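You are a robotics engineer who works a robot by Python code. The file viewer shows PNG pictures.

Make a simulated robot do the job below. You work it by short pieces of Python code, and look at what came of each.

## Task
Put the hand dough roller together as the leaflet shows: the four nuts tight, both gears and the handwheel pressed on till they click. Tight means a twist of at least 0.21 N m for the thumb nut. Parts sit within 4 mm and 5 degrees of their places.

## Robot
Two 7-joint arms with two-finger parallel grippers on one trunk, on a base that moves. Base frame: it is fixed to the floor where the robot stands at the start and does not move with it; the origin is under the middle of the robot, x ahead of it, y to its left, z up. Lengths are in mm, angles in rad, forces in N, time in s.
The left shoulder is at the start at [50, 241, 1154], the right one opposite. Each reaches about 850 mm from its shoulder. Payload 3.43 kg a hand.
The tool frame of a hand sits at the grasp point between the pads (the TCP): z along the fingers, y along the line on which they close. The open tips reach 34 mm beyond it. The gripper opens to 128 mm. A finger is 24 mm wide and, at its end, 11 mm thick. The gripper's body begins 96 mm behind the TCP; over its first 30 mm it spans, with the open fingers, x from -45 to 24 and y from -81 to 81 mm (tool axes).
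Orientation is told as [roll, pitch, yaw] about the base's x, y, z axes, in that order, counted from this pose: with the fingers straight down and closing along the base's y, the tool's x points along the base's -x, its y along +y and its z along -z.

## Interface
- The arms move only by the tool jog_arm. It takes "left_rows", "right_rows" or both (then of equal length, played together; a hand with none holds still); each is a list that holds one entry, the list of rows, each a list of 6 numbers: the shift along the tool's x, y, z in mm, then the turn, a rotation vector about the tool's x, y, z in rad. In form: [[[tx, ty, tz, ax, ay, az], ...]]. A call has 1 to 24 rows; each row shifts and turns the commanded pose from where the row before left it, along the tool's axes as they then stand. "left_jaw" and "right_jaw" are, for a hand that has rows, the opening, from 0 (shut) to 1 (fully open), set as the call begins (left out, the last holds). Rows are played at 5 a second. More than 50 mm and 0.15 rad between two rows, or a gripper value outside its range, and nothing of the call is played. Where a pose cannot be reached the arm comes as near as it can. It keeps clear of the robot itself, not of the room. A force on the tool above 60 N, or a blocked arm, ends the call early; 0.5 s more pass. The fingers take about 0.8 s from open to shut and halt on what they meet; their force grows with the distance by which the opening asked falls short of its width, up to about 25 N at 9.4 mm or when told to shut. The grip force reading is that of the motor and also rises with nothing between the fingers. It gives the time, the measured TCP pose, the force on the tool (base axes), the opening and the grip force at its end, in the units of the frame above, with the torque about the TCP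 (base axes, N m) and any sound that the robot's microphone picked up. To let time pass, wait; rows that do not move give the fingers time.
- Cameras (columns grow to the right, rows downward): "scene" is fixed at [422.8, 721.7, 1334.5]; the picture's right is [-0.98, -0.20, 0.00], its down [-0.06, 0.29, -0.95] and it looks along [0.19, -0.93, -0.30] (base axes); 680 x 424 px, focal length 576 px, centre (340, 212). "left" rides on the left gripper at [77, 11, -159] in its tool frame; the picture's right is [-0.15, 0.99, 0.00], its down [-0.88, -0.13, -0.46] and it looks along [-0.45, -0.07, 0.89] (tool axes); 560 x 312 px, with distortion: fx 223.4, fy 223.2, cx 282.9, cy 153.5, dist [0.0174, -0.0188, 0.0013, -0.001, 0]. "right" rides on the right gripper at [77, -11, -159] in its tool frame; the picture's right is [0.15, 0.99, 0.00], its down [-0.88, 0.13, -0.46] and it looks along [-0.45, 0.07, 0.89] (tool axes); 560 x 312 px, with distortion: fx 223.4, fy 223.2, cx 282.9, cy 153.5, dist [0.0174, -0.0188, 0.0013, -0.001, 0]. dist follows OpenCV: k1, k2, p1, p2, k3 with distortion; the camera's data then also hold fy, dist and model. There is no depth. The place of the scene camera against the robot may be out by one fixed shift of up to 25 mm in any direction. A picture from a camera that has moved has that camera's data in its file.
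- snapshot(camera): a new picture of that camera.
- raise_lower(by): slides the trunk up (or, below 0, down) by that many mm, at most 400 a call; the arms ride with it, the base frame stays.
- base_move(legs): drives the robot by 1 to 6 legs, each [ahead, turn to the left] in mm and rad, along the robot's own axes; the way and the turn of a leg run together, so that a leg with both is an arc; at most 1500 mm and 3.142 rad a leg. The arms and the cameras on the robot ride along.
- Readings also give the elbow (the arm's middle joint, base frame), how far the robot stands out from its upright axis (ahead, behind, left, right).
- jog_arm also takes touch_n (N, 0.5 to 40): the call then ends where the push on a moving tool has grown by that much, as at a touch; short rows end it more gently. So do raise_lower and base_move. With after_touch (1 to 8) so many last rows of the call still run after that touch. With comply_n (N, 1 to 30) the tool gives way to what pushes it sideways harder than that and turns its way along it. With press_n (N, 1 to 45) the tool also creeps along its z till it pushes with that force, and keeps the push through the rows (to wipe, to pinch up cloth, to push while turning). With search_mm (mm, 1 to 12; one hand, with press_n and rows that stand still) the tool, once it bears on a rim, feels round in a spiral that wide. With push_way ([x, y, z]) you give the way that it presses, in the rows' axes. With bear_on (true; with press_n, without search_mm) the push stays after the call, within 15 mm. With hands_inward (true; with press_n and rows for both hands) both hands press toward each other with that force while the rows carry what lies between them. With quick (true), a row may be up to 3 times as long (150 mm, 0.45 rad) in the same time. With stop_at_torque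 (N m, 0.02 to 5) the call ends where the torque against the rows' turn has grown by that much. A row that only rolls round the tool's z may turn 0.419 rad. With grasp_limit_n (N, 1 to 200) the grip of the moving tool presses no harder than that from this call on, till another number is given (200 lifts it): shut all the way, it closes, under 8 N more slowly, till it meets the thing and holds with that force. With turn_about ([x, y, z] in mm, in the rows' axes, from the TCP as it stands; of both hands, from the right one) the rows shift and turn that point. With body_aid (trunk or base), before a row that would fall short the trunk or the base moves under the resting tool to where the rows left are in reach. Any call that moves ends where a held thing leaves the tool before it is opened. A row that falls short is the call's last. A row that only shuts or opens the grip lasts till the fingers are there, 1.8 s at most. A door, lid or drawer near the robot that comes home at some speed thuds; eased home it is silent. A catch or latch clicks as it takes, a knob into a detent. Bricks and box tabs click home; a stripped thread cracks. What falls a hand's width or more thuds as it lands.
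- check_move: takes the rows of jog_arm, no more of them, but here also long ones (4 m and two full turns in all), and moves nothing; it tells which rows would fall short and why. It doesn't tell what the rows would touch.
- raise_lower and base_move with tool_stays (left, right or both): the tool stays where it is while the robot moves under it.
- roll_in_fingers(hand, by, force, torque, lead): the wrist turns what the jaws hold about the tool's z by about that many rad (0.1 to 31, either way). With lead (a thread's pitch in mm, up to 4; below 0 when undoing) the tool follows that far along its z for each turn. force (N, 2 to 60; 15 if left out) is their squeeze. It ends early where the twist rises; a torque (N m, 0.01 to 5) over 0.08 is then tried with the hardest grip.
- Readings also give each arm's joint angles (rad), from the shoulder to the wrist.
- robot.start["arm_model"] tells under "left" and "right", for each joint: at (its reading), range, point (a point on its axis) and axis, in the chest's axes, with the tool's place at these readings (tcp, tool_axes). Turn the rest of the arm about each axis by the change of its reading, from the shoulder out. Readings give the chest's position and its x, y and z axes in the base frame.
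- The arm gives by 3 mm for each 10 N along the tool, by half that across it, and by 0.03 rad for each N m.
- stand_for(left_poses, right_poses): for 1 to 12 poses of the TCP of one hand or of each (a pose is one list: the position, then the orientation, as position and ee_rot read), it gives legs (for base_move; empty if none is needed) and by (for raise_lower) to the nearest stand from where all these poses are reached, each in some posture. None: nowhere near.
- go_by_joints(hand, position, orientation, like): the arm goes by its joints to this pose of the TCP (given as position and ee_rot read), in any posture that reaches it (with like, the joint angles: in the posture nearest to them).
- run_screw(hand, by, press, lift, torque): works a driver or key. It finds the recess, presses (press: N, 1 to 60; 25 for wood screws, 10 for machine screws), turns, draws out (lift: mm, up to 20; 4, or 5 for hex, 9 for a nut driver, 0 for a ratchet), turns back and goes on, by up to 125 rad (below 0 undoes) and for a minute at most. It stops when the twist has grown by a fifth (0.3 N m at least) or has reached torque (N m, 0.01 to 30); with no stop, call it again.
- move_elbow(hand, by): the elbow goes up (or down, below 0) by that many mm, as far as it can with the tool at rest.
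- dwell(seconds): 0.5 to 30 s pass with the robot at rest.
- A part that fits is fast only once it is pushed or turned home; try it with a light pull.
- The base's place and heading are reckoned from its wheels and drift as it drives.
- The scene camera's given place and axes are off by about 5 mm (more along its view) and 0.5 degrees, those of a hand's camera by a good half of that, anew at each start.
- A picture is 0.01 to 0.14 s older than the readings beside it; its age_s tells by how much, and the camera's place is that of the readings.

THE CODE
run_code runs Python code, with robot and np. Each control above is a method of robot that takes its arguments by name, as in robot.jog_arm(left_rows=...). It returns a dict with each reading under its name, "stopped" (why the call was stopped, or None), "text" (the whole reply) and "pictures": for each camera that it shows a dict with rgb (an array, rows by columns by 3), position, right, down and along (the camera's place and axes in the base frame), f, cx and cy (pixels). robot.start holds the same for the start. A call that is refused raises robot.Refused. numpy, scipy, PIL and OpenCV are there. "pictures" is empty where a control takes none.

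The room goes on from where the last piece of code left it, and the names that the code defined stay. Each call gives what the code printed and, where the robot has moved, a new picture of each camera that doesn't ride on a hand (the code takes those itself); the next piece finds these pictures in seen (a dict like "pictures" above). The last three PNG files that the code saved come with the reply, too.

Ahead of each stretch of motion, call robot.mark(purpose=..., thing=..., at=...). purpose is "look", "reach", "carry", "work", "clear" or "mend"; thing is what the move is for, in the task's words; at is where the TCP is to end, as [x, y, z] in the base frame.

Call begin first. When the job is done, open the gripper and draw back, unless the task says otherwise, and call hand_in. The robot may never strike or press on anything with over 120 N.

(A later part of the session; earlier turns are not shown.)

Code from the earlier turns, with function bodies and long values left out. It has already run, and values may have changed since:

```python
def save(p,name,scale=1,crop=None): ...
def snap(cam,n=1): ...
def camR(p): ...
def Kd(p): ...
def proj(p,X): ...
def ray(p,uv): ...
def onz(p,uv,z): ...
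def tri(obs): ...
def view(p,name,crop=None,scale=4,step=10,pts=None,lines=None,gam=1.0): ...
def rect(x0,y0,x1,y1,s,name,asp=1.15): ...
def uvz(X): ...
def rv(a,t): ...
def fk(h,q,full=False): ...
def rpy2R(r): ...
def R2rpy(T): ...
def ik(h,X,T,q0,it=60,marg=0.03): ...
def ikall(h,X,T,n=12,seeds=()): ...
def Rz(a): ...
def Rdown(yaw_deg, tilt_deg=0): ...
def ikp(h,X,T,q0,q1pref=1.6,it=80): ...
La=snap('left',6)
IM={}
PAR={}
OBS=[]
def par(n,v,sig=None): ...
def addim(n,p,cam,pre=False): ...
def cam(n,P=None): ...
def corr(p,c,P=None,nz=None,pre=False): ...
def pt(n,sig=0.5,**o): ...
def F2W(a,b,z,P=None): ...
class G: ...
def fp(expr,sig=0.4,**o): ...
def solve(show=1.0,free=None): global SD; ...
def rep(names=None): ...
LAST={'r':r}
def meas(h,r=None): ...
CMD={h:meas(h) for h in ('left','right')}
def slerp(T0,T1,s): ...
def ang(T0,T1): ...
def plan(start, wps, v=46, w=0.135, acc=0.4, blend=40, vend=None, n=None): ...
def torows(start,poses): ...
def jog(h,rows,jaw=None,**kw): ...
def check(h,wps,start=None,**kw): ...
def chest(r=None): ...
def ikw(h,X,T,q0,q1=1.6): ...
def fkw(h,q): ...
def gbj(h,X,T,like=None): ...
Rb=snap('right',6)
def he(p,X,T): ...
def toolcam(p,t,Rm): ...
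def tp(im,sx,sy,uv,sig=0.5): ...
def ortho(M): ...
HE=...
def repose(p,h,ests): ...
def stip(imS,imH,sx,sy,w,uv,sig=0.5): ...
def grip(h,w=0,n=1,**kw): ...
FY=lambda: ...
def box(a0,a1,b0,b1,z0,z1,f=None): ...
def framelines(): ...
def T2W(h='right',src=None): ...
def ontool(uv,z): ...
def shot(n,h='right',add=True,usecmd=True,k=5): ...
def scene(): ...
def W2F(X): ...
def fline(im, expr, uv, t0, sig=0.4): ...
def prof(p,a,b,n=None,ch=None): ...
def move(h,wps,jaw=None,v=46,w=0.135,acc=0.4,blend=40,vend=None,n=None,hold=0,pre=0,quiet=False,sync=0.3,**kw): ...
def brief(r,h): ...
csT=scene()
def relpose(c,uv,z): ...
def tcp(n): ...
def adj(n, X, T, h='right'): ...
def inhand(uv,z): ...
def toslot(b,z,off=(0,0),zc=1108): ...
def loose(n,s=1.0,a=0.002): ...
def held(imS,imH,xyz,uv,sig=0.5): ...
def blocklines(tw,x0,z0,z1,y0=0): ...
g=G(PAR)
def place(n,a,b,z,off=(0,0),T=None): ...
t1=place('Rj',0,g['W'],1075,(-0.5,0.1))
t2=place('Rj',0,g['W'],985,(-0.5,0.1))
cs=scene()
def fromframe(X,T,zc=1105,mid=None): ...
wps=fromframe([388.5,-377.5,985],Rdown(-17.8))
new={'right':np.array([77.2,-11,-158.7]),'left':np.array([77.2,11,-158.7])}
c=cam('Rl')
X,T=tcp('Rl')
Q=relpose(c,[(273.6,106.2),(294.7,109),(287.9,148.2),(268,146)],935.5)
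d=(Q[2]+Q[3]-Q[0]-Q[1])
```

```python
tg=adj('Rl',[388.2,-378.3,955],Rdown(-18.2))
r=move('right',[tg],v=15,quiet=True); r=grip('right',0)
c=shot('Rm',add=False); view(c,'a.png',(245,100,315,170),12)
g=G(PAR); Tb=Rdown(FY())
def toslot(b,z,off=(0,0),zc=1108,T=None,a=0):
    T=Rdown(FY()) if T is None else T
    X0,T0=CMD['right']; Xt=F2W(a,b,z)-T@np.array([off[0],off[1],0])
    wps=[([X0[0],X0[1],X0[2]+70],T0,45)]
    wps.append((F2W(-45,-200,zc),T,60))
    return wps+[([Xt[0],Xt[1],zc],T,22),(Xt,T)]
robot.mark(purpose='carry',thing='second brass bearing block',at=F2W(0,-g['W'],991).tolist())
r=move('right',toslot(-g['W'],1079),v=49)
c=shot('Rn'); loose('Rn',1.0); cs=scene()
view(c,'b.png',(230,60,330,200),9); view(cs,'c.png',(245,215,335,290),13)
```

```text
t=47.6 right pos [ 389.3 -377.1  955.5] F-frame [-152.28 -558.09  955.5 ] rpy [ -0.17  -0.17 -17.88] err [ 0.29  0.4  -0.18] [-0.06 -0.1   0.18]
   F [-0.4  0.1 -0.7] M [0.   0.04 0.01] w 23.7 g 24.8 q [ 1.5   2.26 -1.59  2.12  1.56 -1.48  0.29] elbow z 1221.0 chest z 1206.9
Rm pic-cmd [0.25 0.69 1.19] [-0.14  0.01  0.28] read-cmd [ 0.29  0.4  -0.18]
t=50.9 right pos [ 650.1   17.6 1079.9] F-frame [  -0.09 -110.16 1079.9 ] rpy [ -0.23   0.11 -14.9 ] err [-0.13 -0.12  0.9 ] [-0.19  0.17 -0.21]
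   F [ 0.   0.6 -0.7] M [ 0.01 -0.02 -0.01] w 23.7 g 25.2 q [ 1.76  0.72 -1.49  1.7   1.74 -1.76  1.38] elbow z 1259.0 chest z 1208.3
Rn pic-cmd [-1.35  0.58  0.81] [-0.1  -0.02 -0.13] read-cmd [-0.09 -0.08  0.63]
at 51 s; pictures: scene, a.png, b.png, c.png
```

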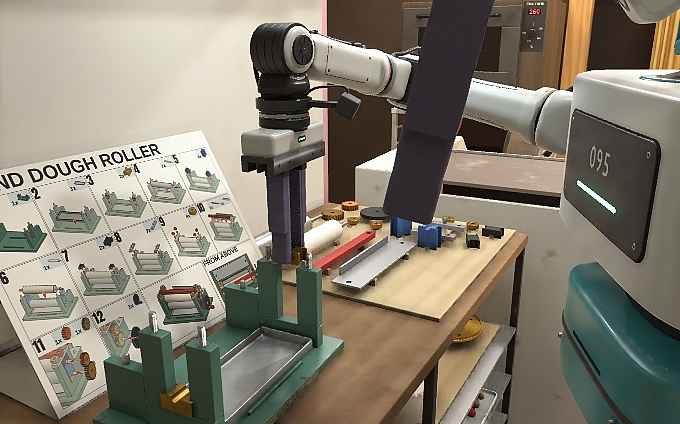

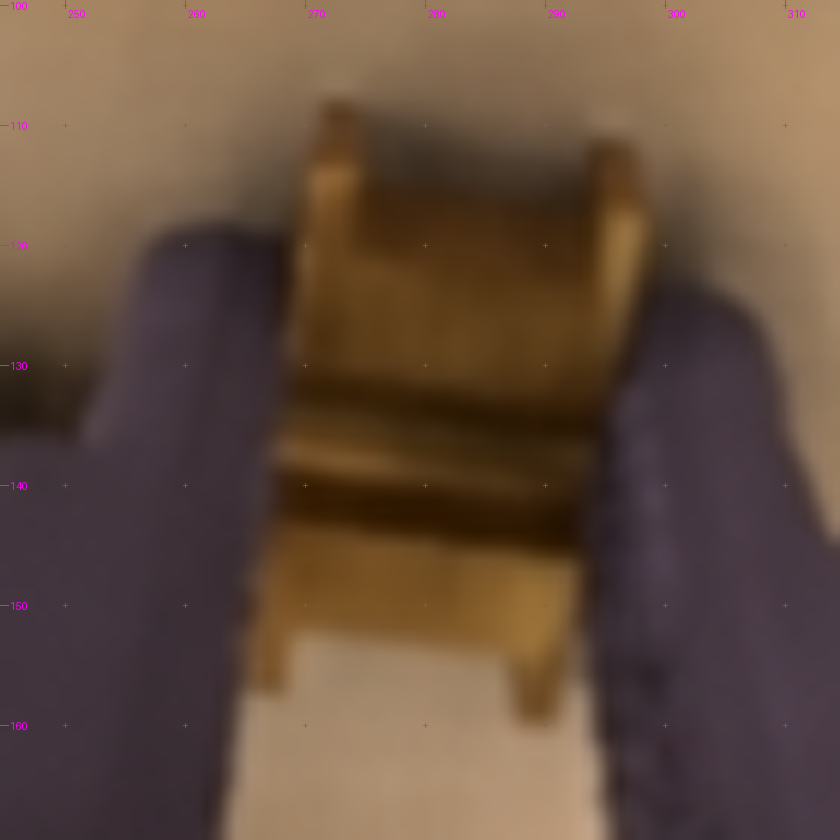

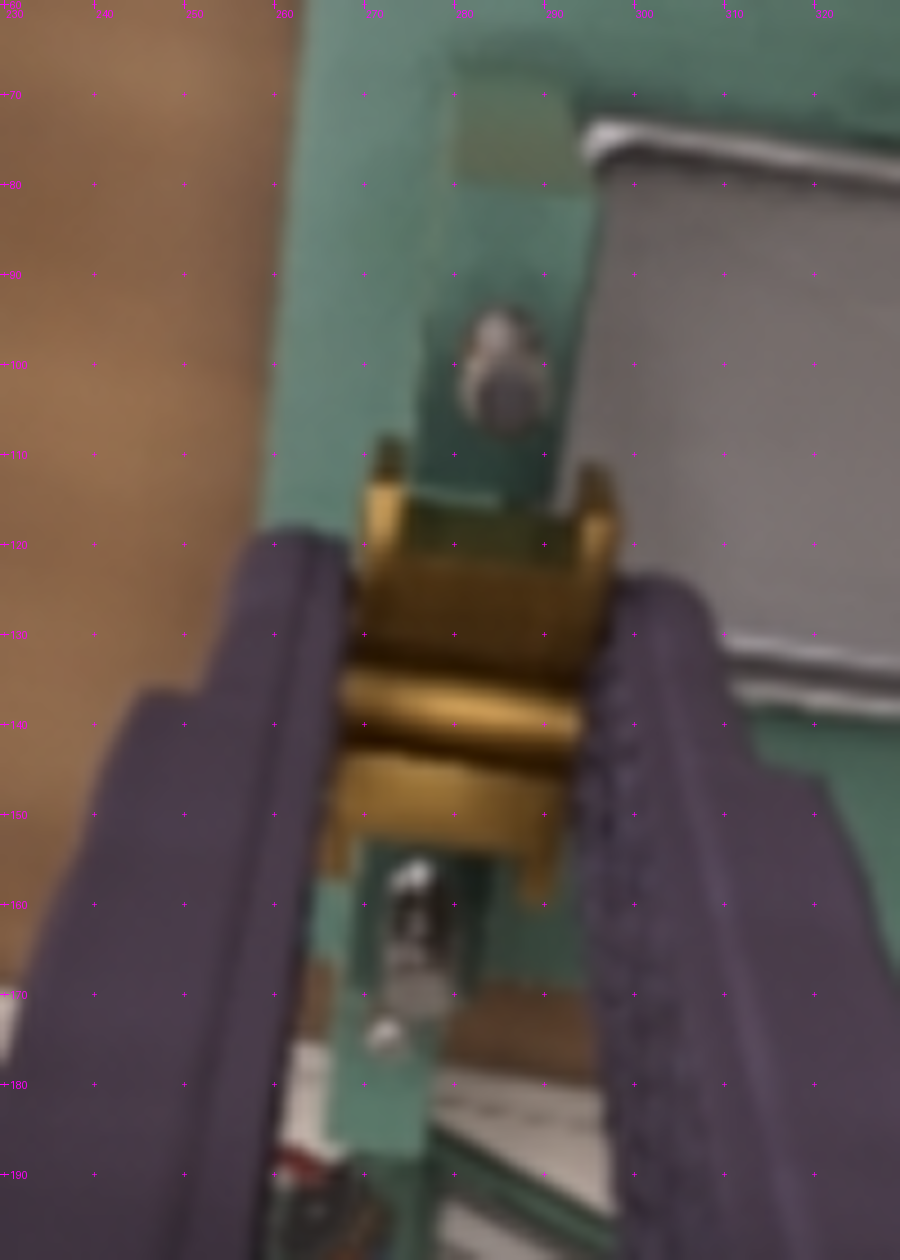

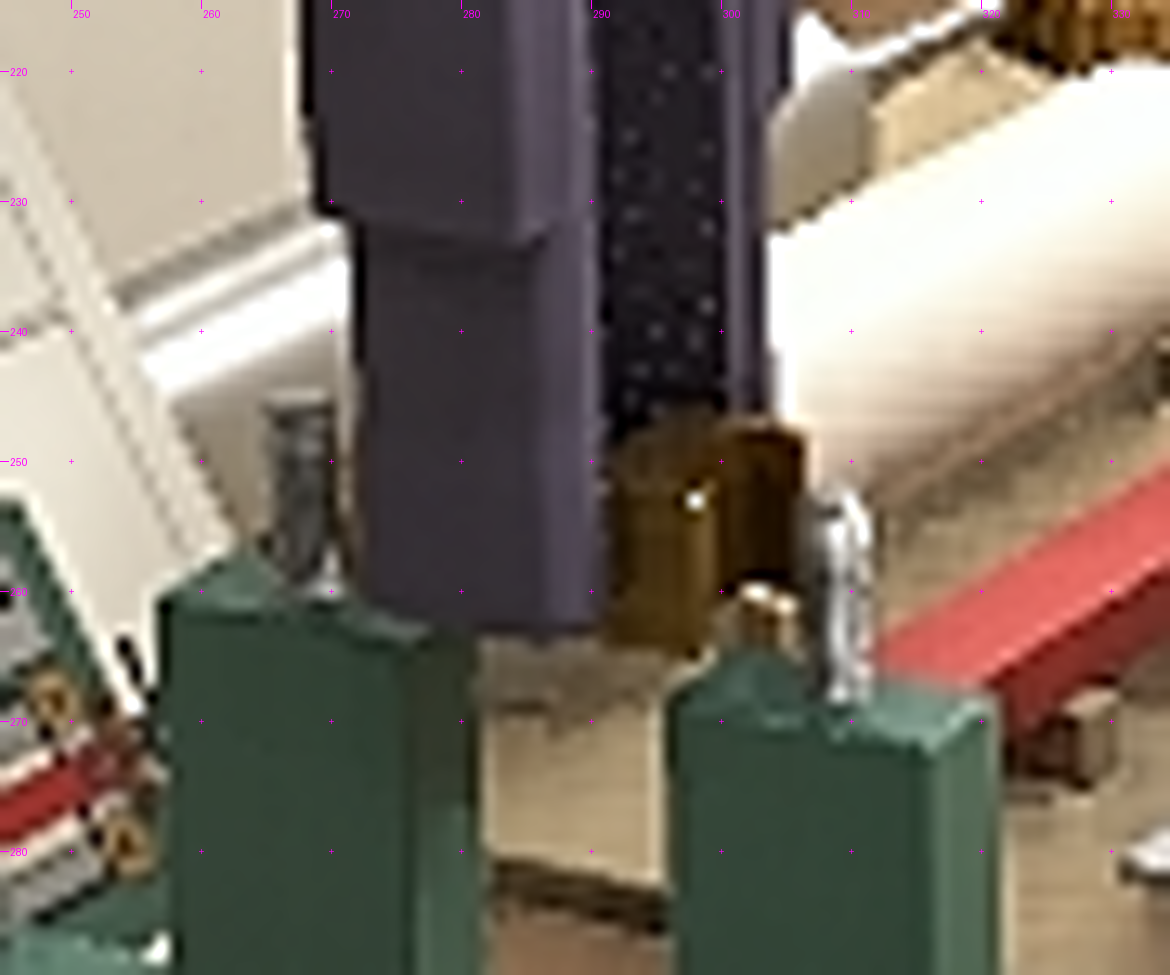

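```python
Q=inhand([(272.4,113.3),(296.2,116.8),(289,159.9),(266.7,157.3)],20); off=Q.mean(0)[:2]
fp('-P,-W-T,zp',0.5,Rn=(279.2,79.2)); fp('-P,-W+T,zp',0.5,Rn=(295.6,81.4)); fp('-st,-W-T,zp',0.5,Rn=(275,113.5)); fp('-st,-W+T,zp',0.5,Rn=(290.5,115.7)); fp('-sa,-W,zst',0.4,Rn=(286,103.5)); fp('sa,-W,zst',0.5,Rn=(276.2,169.3))
fp('aR,-W-T,zrw',0.5,Rn=(265.8,186.3)); fp('aR,-W+T,zrw',0.5,Rn=(276.6,187.8)); fp('ap,-W,zpin',0.6,Rn=(272.6,174.6))
held('S','Rn',(off[0]+20.7,10.1,20),(298,252.7),0.6)
solve(show=1.5); rep(['fx','fy','fphi','zp','zst','W','sa']); X,T=tcp('Rn'); print(W2F(X),np.degrees(R2rpy(T)),PAR['n_Rn'])
g=G(PAR)
t1=place('Rn',0,-g['W'],1076,off); t2=place('Rn',0,-g['W'],985,off)
r=move('right',[(*t1,1),t2],v=5.5,acc=0.5,touch_n=8)
cs=scene(); view(cs,'c.png',(245,260,335,345),10)
```

```text
in hand [[22.1, -10.1, 20.0], [21.9, 9.9, 20.0], [-19.5, 10.2, 20.0], [-19.6, -10.3, 20.0]] mean [ 1.23 -0.08 20.  ]
rms 0.29279790807301925
fx [678.15] +- [0.42]
fy [124.09] +- [0.41]
fphi [-0.256] +- [0.0016]
zp [1035.12] +- [0.62]
zst [1056.61] +- [0.7]
W [110.04] +- [0.23]
sa [31.96] +- [0.2]
[  -0.76 -109.78 1079.37] [ -0.16   0.03 -14.89] [-0.09  0.23 -0.38 -0.   -0.   -0.  ]
t=55.4 right pos [651.1  18.6 992.5] F-frame [   0.55 -108.9   992.5 ] rpy [ -0.11   0.23 -14.44] err [-0.96  1.59  0.  ] [-0.14  0.26  0.09]
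   F [-2.5 -1.   0.4] M [-0.05  0.01 -0.03] w 23.7 g 24.9 q [ 1.61  0.74 -1.56  1.75  1.61 -1.6   1.38] elbow z 1217.4 chest z 1208.4
   >> stopped in row 19 (right hand): the force on the tool changed by as much as was asked; the commanded pose now lies on the row's line, as far along as the tool got
at 55 s; pictures: scene, c.png
```

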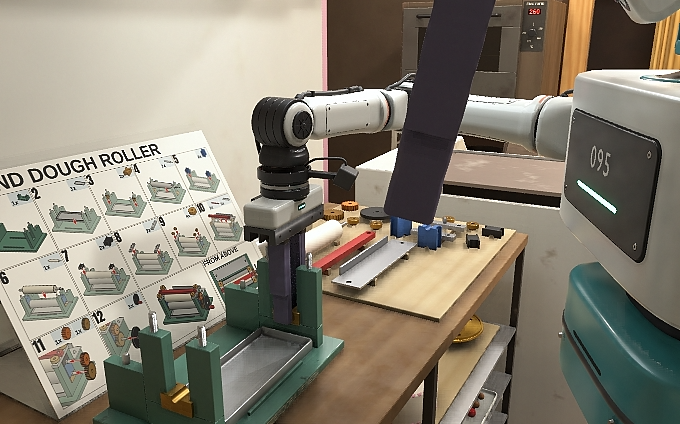

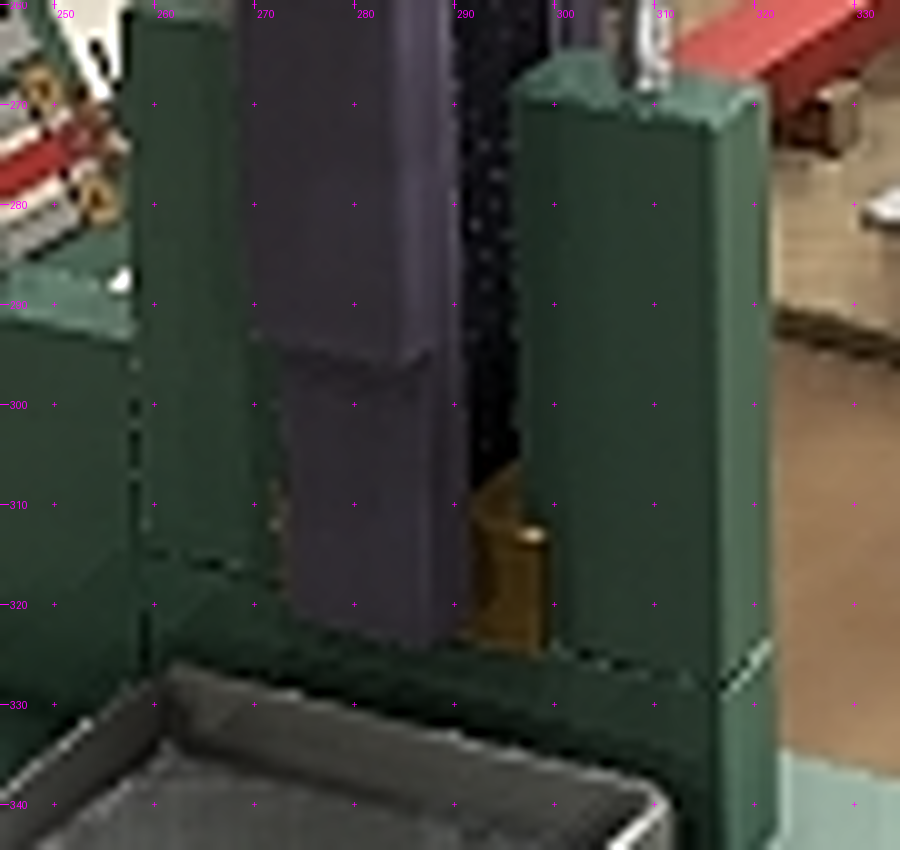

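```python
def tr(**o):
    X,e=tri([(cam(k),np.array(v,float)) for k,v in o.items()]); print(X,e); return X
sR=tr(Ra=(91.7,138.2),S=(321.5,215)); sL=tr(Ra=(211.5,195.5),Rb=(25,140.8))
cR=tr(Ra=(110.3,116.3),S=(346,222)); cL=tr(Ra=(224.7,174.7),Rb=(80,148),S=(276.5,259.3))
for a,b in ((sR,sL),(cR,cL)): d=b-a; print(np.linalg.norm(d),np.degrees(np.arctan2(-d[0],d[1])))
view(cam('Ra'),'a.png',(85,105,235,205),10); view(dict(cam('S'),rgb=csT['rgb']),'b.png',(240,205,360,285),12)
view(cam('S'),'c.png',(240,205,360,285),12)
```

```text
[ 727.06 -503.68  939.17] [array([ 0. , -0.1]), array([-0.1, -0.1])]
[ 820.77 -228.09  938.94] [array([ 0., -0.]), array([-0.1, -0. ])]
[ 661.81 -457.95  941.48] [array([ 0. , -0.2]), array([-0.2, -0.1])]
[ 741.23 -205.08  947.69] [array([-0.5, -0.9]), array([0.3, 1.1]), array([-0.9, -0.2])]
291.0831177493771 -18.7806641728594
265.1171345363518 -17.437179248107558
at 55 s; pictures: a.png, b.png, c.png
```

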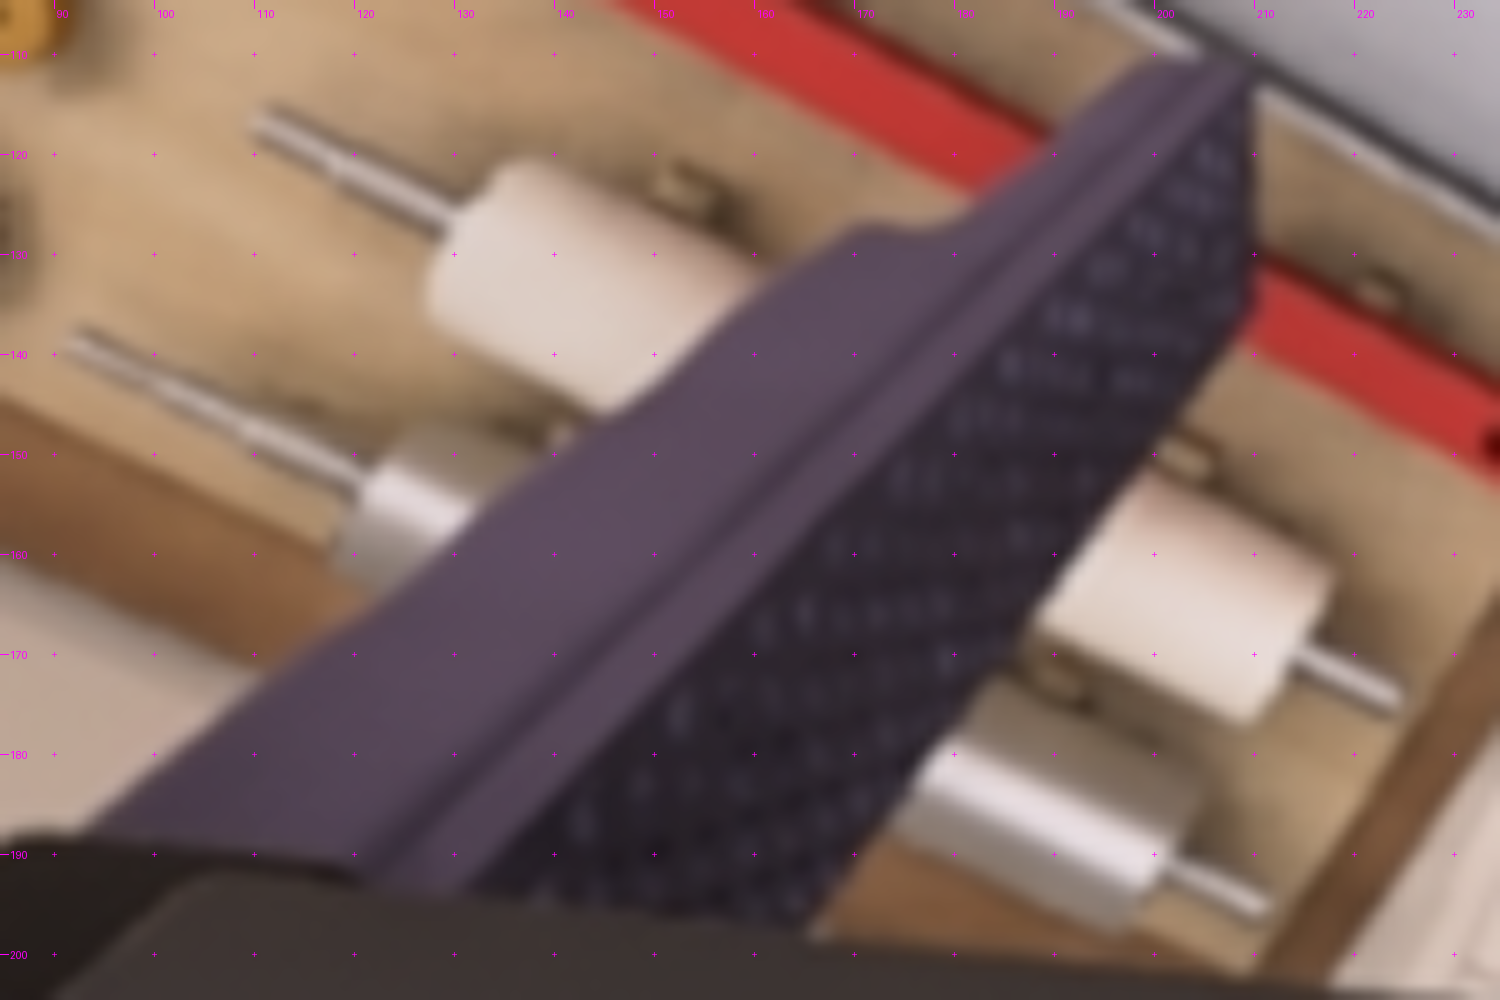

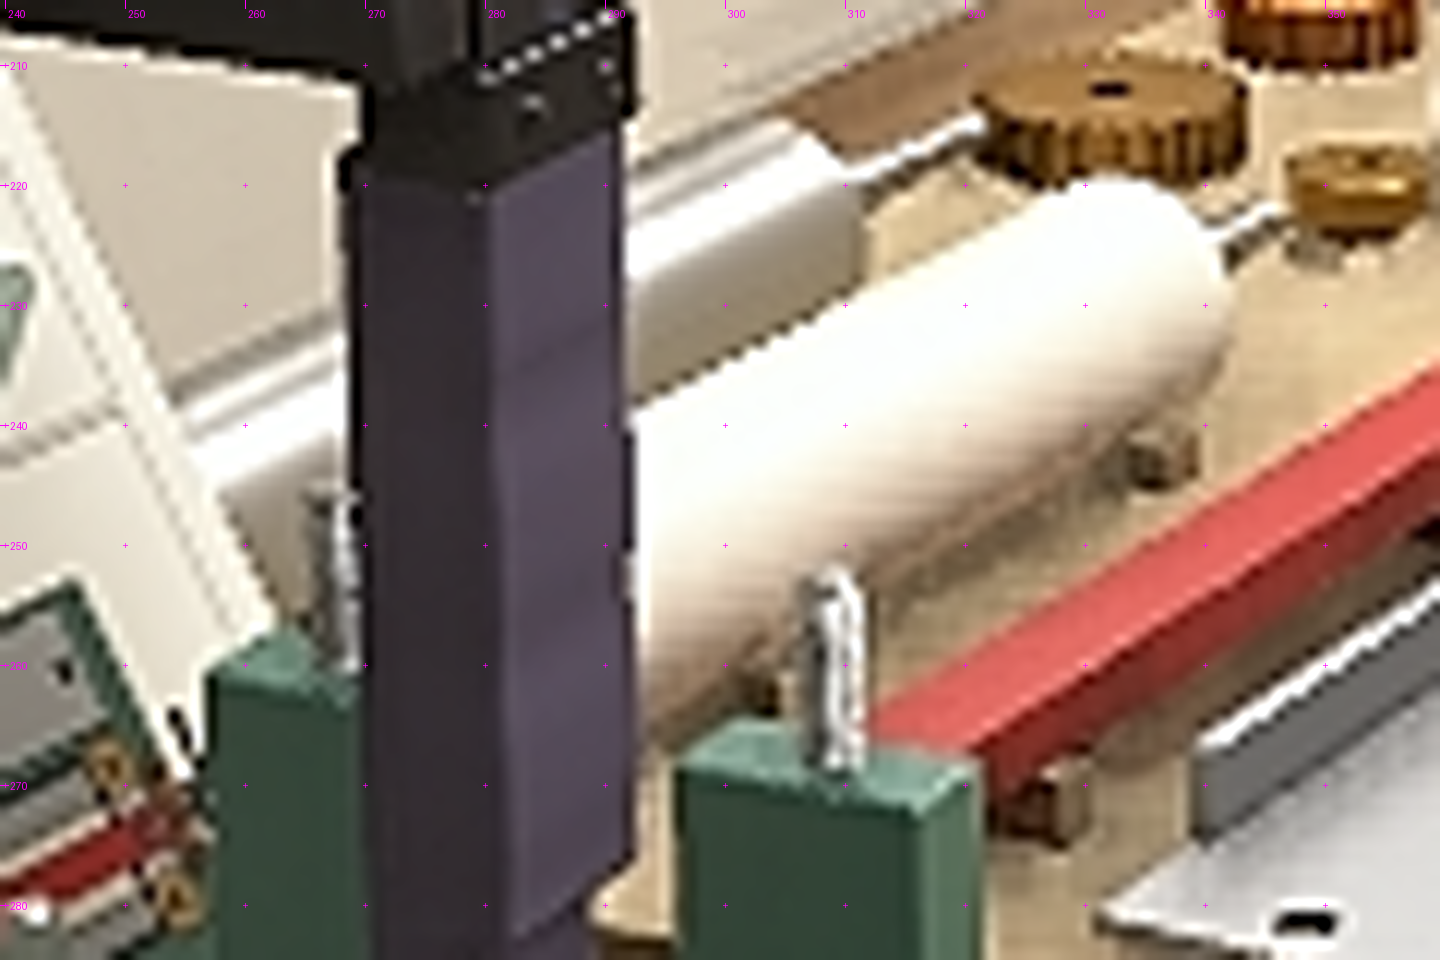

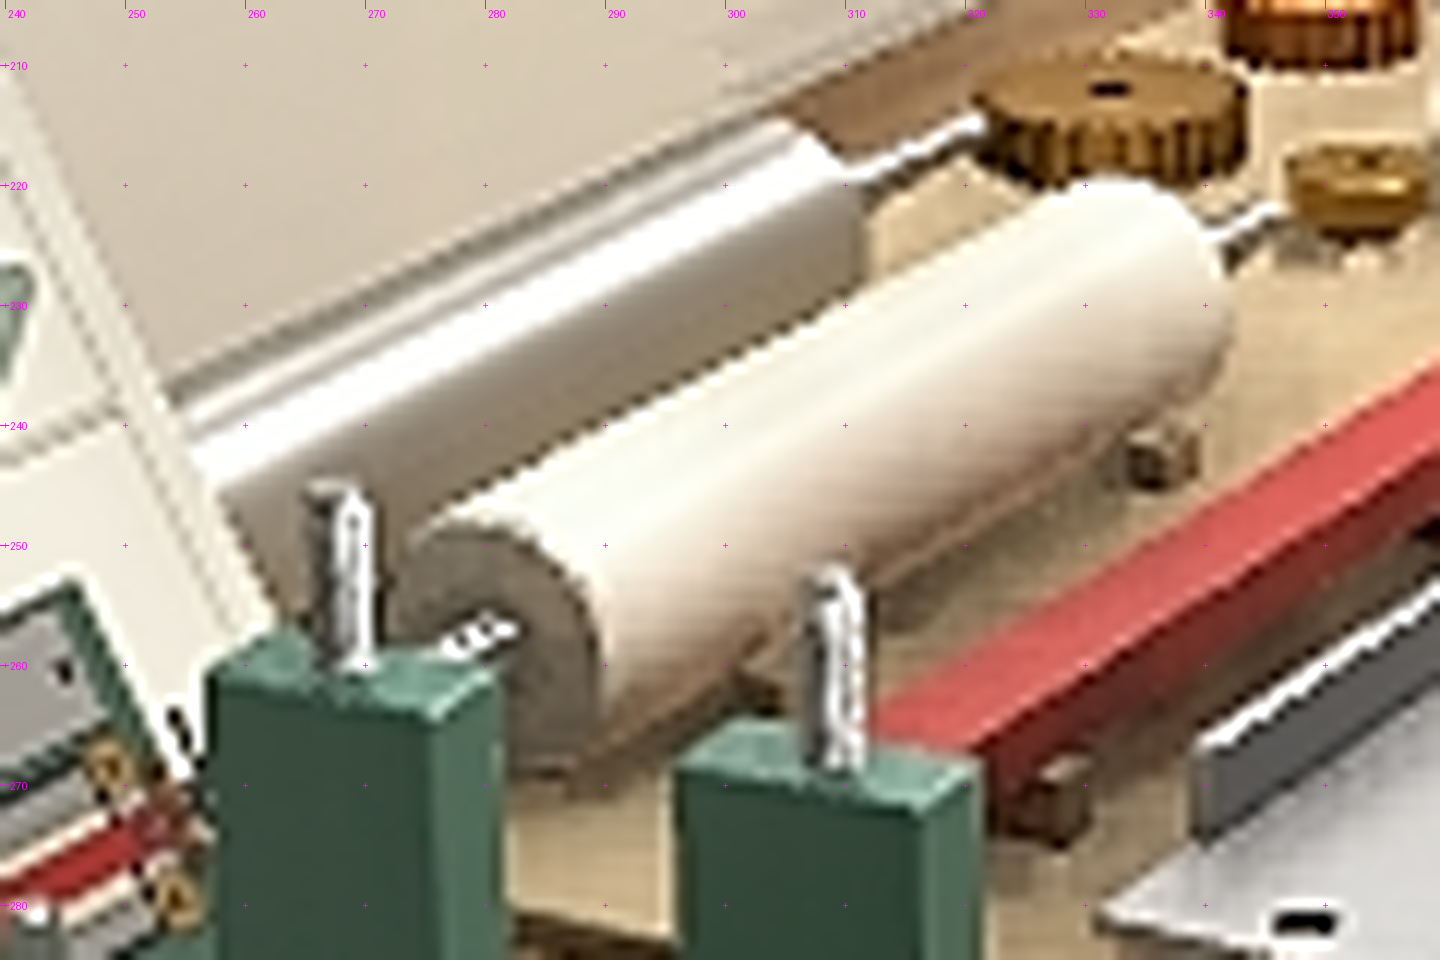

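```python
ca=cam('Ra'); RO={}
for n,uv in dict(steel=[(91.7,138.2),(121.6,153.3),(201.2,190.5),(211.5,195.5)],cream=[(110.3,116.3),(131.2,127.7),(213.8,169.8),(224.7,174.7)]).items():
    Q=onz(ca,uv,940); d=Q[3]-Q[0]; d/=np.linalg.norm(d); m=(Q[1]+Q[2])/2; RO[n]=(m,np.degrees(np.arctan2(-d[0],d[1]))); print(n,RO[n],(Q-m)@d)
print(np.linalg.norm(np.diff(onz(ca,[(218.3,162.3),(209.3,177.3)],940),axis=0)),np.linalg.norm(np.diff(onz(ca,[(205.3,183.3),(197,197.7)],940),axis=0)))
m,a=RO['steel']; print(ikw('right',[m[0],m[1],965],Rdown(90+a),LAST['r']['right_joint angles'])[:3])
# leaflet edge and back wall
print('leaflet corner',tr(Ra=(242.3,166),Rb=(119,161)))
for z in (1100,1130,1160): print(z,onz(cam('S'),(201.5,129.7),z))
print('wall foot',onz(ca,[(12,127.5),(80,163),(113,172)],911), onz(cam('La'),[(28,212),(100,226)],911))
```

```text
steel (array([ 780.2 , -347.98,  940.  ]), np.float64(-18.687712777016408)) [-164.07  -97.97   97.97  126.43]
cream (array([ 710.1 , -324.55,  940.  ]), np.float64(-18.577197289579285)) [-142.49  -97.98   97.98  126.15]
50.235454905948046 52.72717621926934
(array([ 1.59,  0.82, -1.69,  0.49,  1.67, -1.53, -1.46]), np.float64(8.526512829121202e-14), np.float64(2.204252982503575e-16))
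[ 724.93 -167.95  920.51] [array([ 0.2, -0.2]), array([-0.7, -0. ])]
leaflet corner [ 724.93 -167.95  920.51]
1100 [1071.56 -647.62 1100.  ]
1130 [ 990.12 -472.45 1130.  ]
1160 [ 908.67 -297.28 1160.  ]
wall foot [[ 764.54 -709.68  911.  ]
 [ 824.93 -561.93  911.  ]
 [ 831.97 -483.9   911.  ]] [[ 807.33 -577.34  911.  ]
 [ 864.38 -384.58  911.  ]]
at 55 s; pictures: none, as the robot has not moved
```

```python
print('wall foot u',[uvz(x) for x in onz(ca,[(1,131.5),(10,128.5)],0)])
m,a=RO['steel']; Vd=np.array([-np.sin(np.radians(a)),np.cos(np.radians(a)),0]); Ud=np.array([Vd[1],-Vd[0],0])
Ts=rv(Vd,-np.radians(6))@Rdown(90+a)
G_s=m-4*Vd-Ts[:,2]*17
Hs=G_s-Ts[:,2]*95; print(G_s,Hs)
robot.mark(purpose='clear',thing='second brass bearing block',at=[651,18,1105])
r=move('right',[([CMD['right'][0][0],CMD['right'][0][1],1060],CMD['right'][1])],jaw=33,pre=2,vend=0.9,quiet=True)
X0,T0=CMD['right']
wps=[([X0[0],X0[1],1110],T0,25),([680,-200,1100],slerp(T0,Ts,0.6),80),(Hs,Ts)]
check('right',wps+[(G_s,Ts)])
robot.mark(purpose='reach',thing='steel roller',at=G_s.tolist())
r=move('right',wps,jaw=62,v=49)
c=shot('Ro'); view(c,'a.png',None,3,step=20); view(c,'b.png',(190,0,340,210),6)
```

```text
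wall foot u [array([ 1931.52, -1325.69,    -0.  ]), array([ 1870.9 , -1268.06,     0.  ])]
[ 777.24 -351.2   956.91] [ 767.83 -348.02 1051.39]
16 rows: every row is in reach
t=60.7 right pos [ 763.8 -348.7 1047.6] F-frame [ 202.59 -435.69 1047.6 ] rpy [-5.56 -0.06 71.39] err [-4.03 -0.68 -3.79] [0.2  0.4  0.08]
   F [-0.1 -0.3  0.2] M [-0.02 -0.01 -0.01] w 61.8 g 0.1 q [ 1.66  1.02 -1.45  0.87  1.45 -1.66 -1.29] elbow z 1230.6 chest z 1211.1
Ro pic-cmd [ 0.39  0.16 -0.42] [ 0.09 -0.01  0.  ] read-cmd [0. 0. 0.]
at 61 s; pictures: scene, a.png, b.png
```

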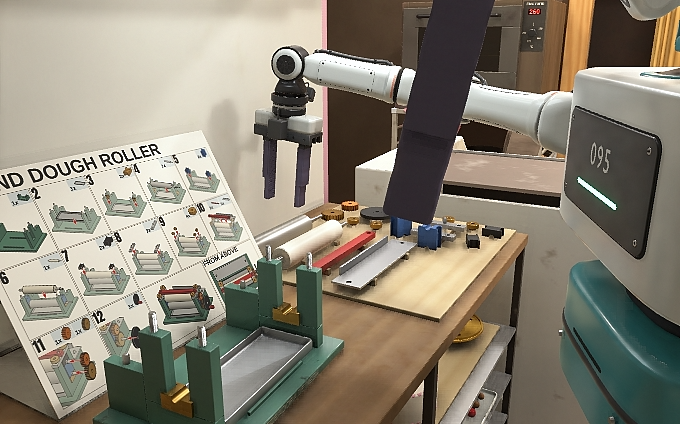

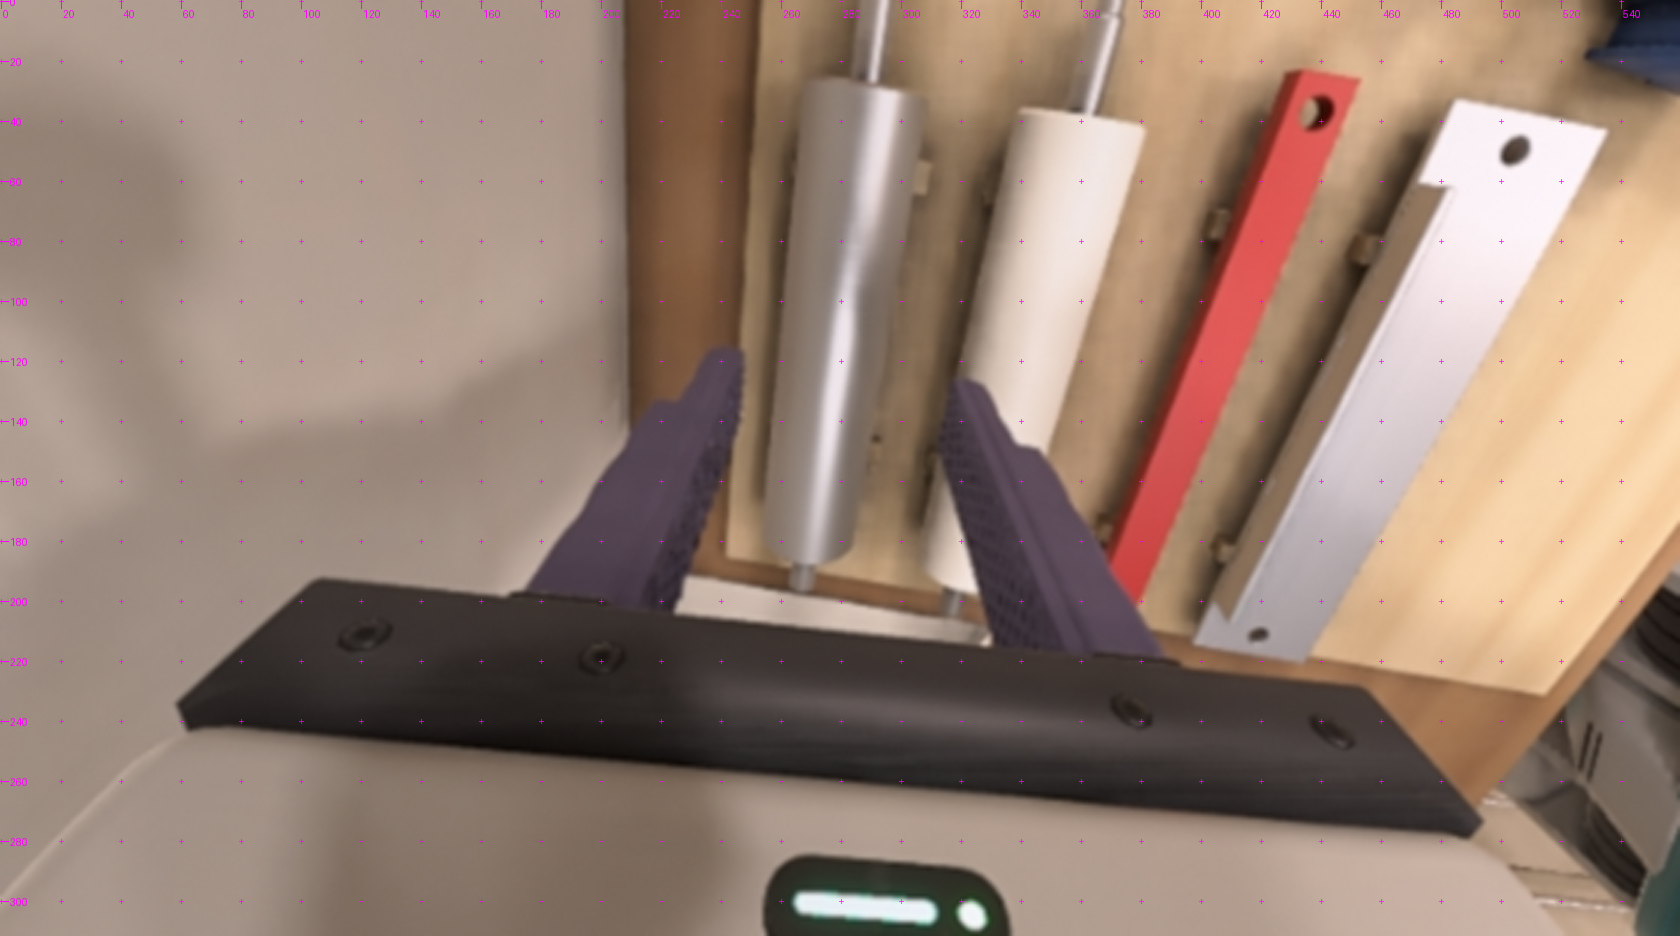

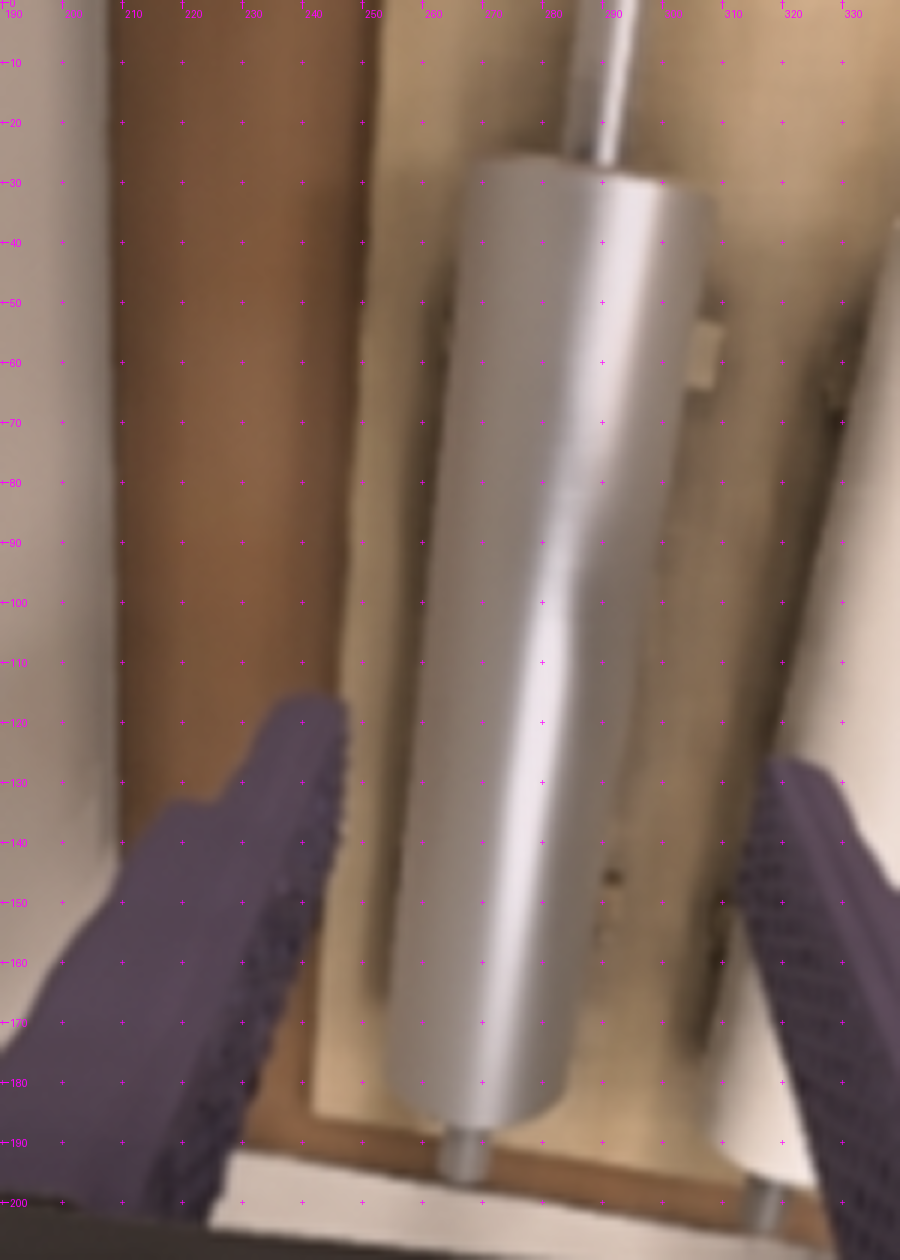

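```python
view(c,'a.png',(255,10,395,60),10); view(c,'b.png',(235,160,335,215),12); view(c,'c.png',(410,10,545,75),10)
for z in (940,942):
    Q=onz(c,[(267.3,27),(309,33),(253.5,178.5),(283.8,182.5)],z); e1=(Q[0]+Q[1])/2; e2=(Q[2]+Q[3])/2; d=e2-e1
    print(z,(e1+e2)/2,np.linalg.norm(d),np.degrees(np.arctan2(-d[0],d[1])),np.linalg.norm(Q[0]-Q[1]),np.linalg.norm(Q[2]-Q[3]))
```

```text
940 [ 780.63 -344.2   940.  ] 191.33381241191728 -18.399835441330904 44.15935298458737 44.04257422665688
942 [ 780.28 -344.77  942.  ] 189.90022145837358 -18.399835441330925 43.82848387078557 43.71258009134848
at 61 s; pictures: a.png, b.png, c.png
```

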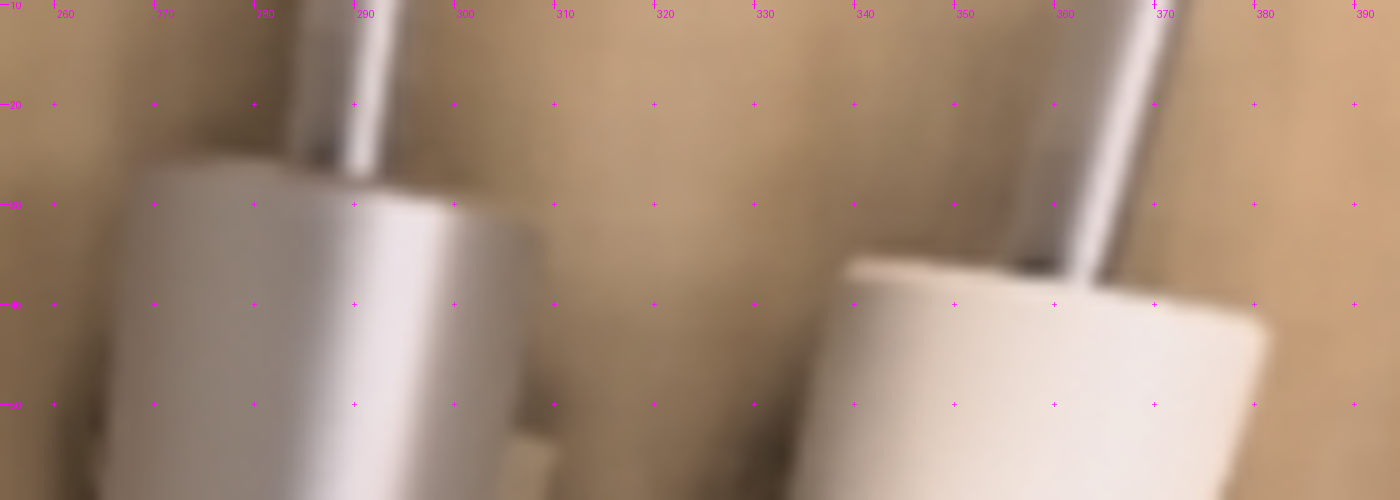

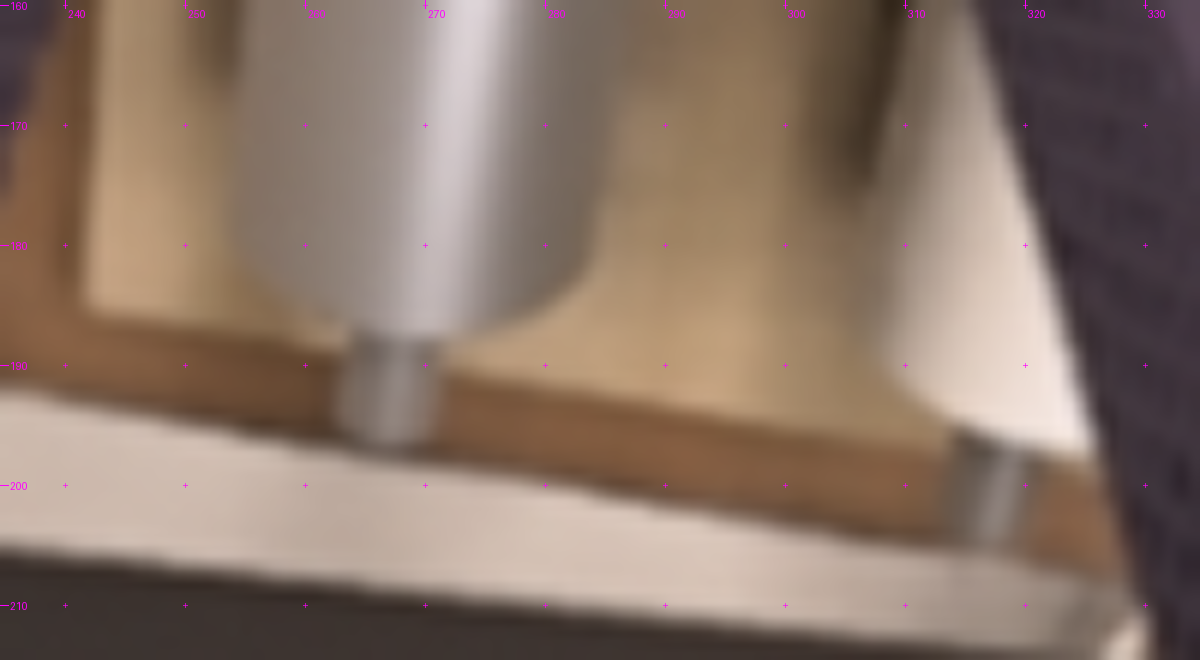

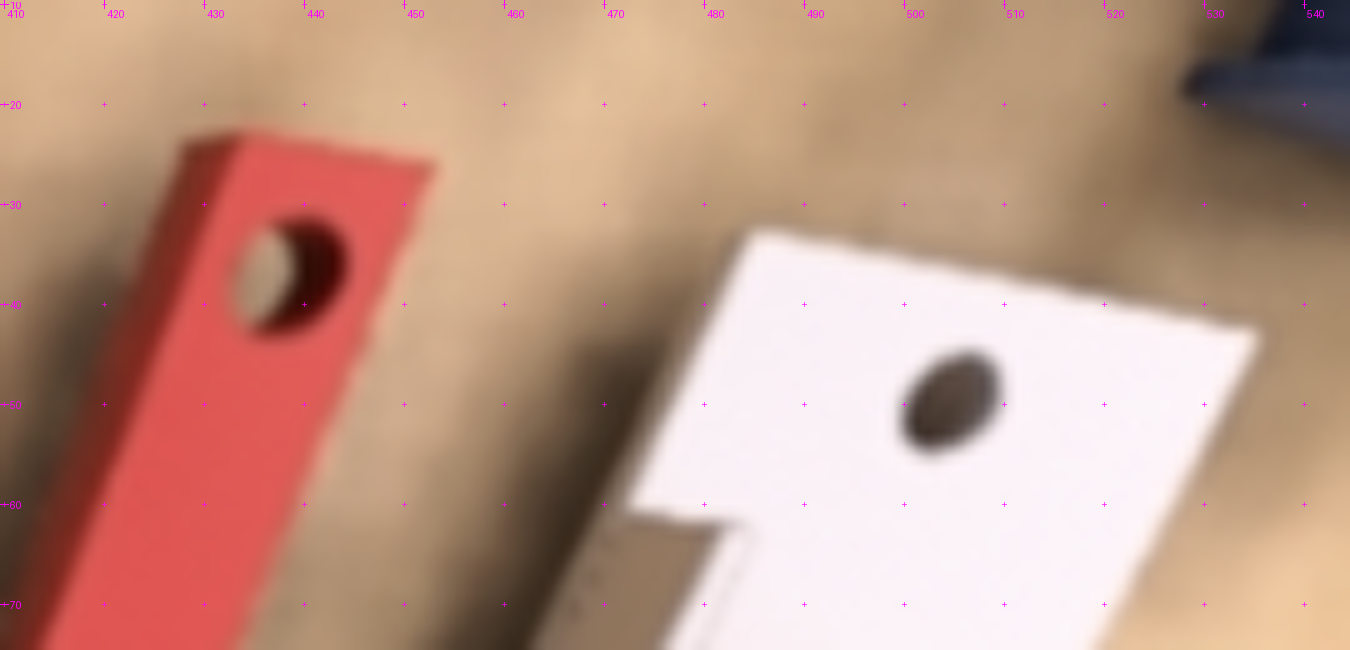

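```python
loose('Ro',0.8,0.0015)
pt('redHR',0.35,Ro=(438.6,37.2)); pt('plateHR',0.35,Ro=(504.7,49.8)); pt('plateNR',Ro=(535.8,42.7)); pt('plateFR',Ro=(484.7,32.3)); pt('plateHL',0.5,Ro=(419,211)); pt('boardNL',0.7,Ro=(514.7,231.3))
solve(show=1.5); rep(['c_right','fx','fy','fphi','zp','boardNL','redHR','plateHR']); print(PAR['n_Ro'])
c=cam('Ro'); E=onz(c,[(289,27.9),(268,187.6)],961.5); d=E[1]-E[0]; print(E,E.mean(0),np.linalg.norm(d))
Q=onz(c,[(267.3,27),(309,33),(253.5,178.5),(283.8,182.5)],939.5); e1=(Q[0]+Q[1])/2; e2=(Q[2]+Q[3])/2; d=e2-e1; a=np.degrees(np.arctan2(-d[0],d[1])); print((e1+e2)/2,a)
Vd=d/np.linalg.norm(d); m=(e1+e2)/2; m=m+Vd*((E.mean(0)-m)@Vd); print(m)
Ts=rv(Vd,-np.radians(5.5))@Rdown(90+a); G_s=m-4*Vd-Ts[:,2]*18
tg=adj('Ro',G_s,Ts)
r=move('right',[tg],v=25,sync=0)
c=shot('Rp',add=False,usecmd=False); view(c,'a.png',(190,0,380,220),5); view(scene(),'b.png',(240,195,340,275),11)
```

```text
rms 0.29089276823055366
c_right [0.8497, -0.3854, -0.8947, -0.0045, 0.002, 0.0085] +- [0.453, 0.494, 0.6846, 0.0018, 0.0017, 0.0016]
fx [678.18] +- [0.41]
fy [124.03] +- [0.4]
fphi [-0.2564] +- [0.0015]
zp [1035.1] +- [0.62]
boardNL [447.11 -95.35 917.12] +- [0.59 0.66 0.88]
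redHR [ 603.16 -400.37  941.68] +- [0.65 0.7  0.89]
plateHR [ 532.03 -376.5   933.27] +- [0.69 0.69 0.86]
[ 0.25  0.36  0.01  0.   -0.   -0.  ]
[[ 748.17 -435.02  961.5 ]
 [ 808.26 -255.47  961.5 ]] [ 778.21 -345.24  961.5 ] 189.338019494327
[ 781.01 -343.63  939.5 ] -18.453411533889902
[ 780.24 -345.92  939.5 ]
t=62.1 right pos [ 777.7 -347.6  959.1] F-frame [ 215.88 -430.96  959.1 ] rpy [-5.56  0.11 71.33] err [0.74 1.98 1.55] [-0.07 -0.02 -0.23]
   F [ 0.  -0.1  0.1] M [0.02 0.   0.01] w 61.8 g 0.0 q [ 1.5   0.98 -1.49  0.81  1.5  -1.46 -1.3 ] elbow z 1199.9 chest z 1210.6
Rp pic-cmd [0.62 1.16 1.03] [ 0.03 -0.09 -0.08] read-cmd [0.74 1.98 1.55]
at 62 s; pictures: scene, a.png, b.png
```

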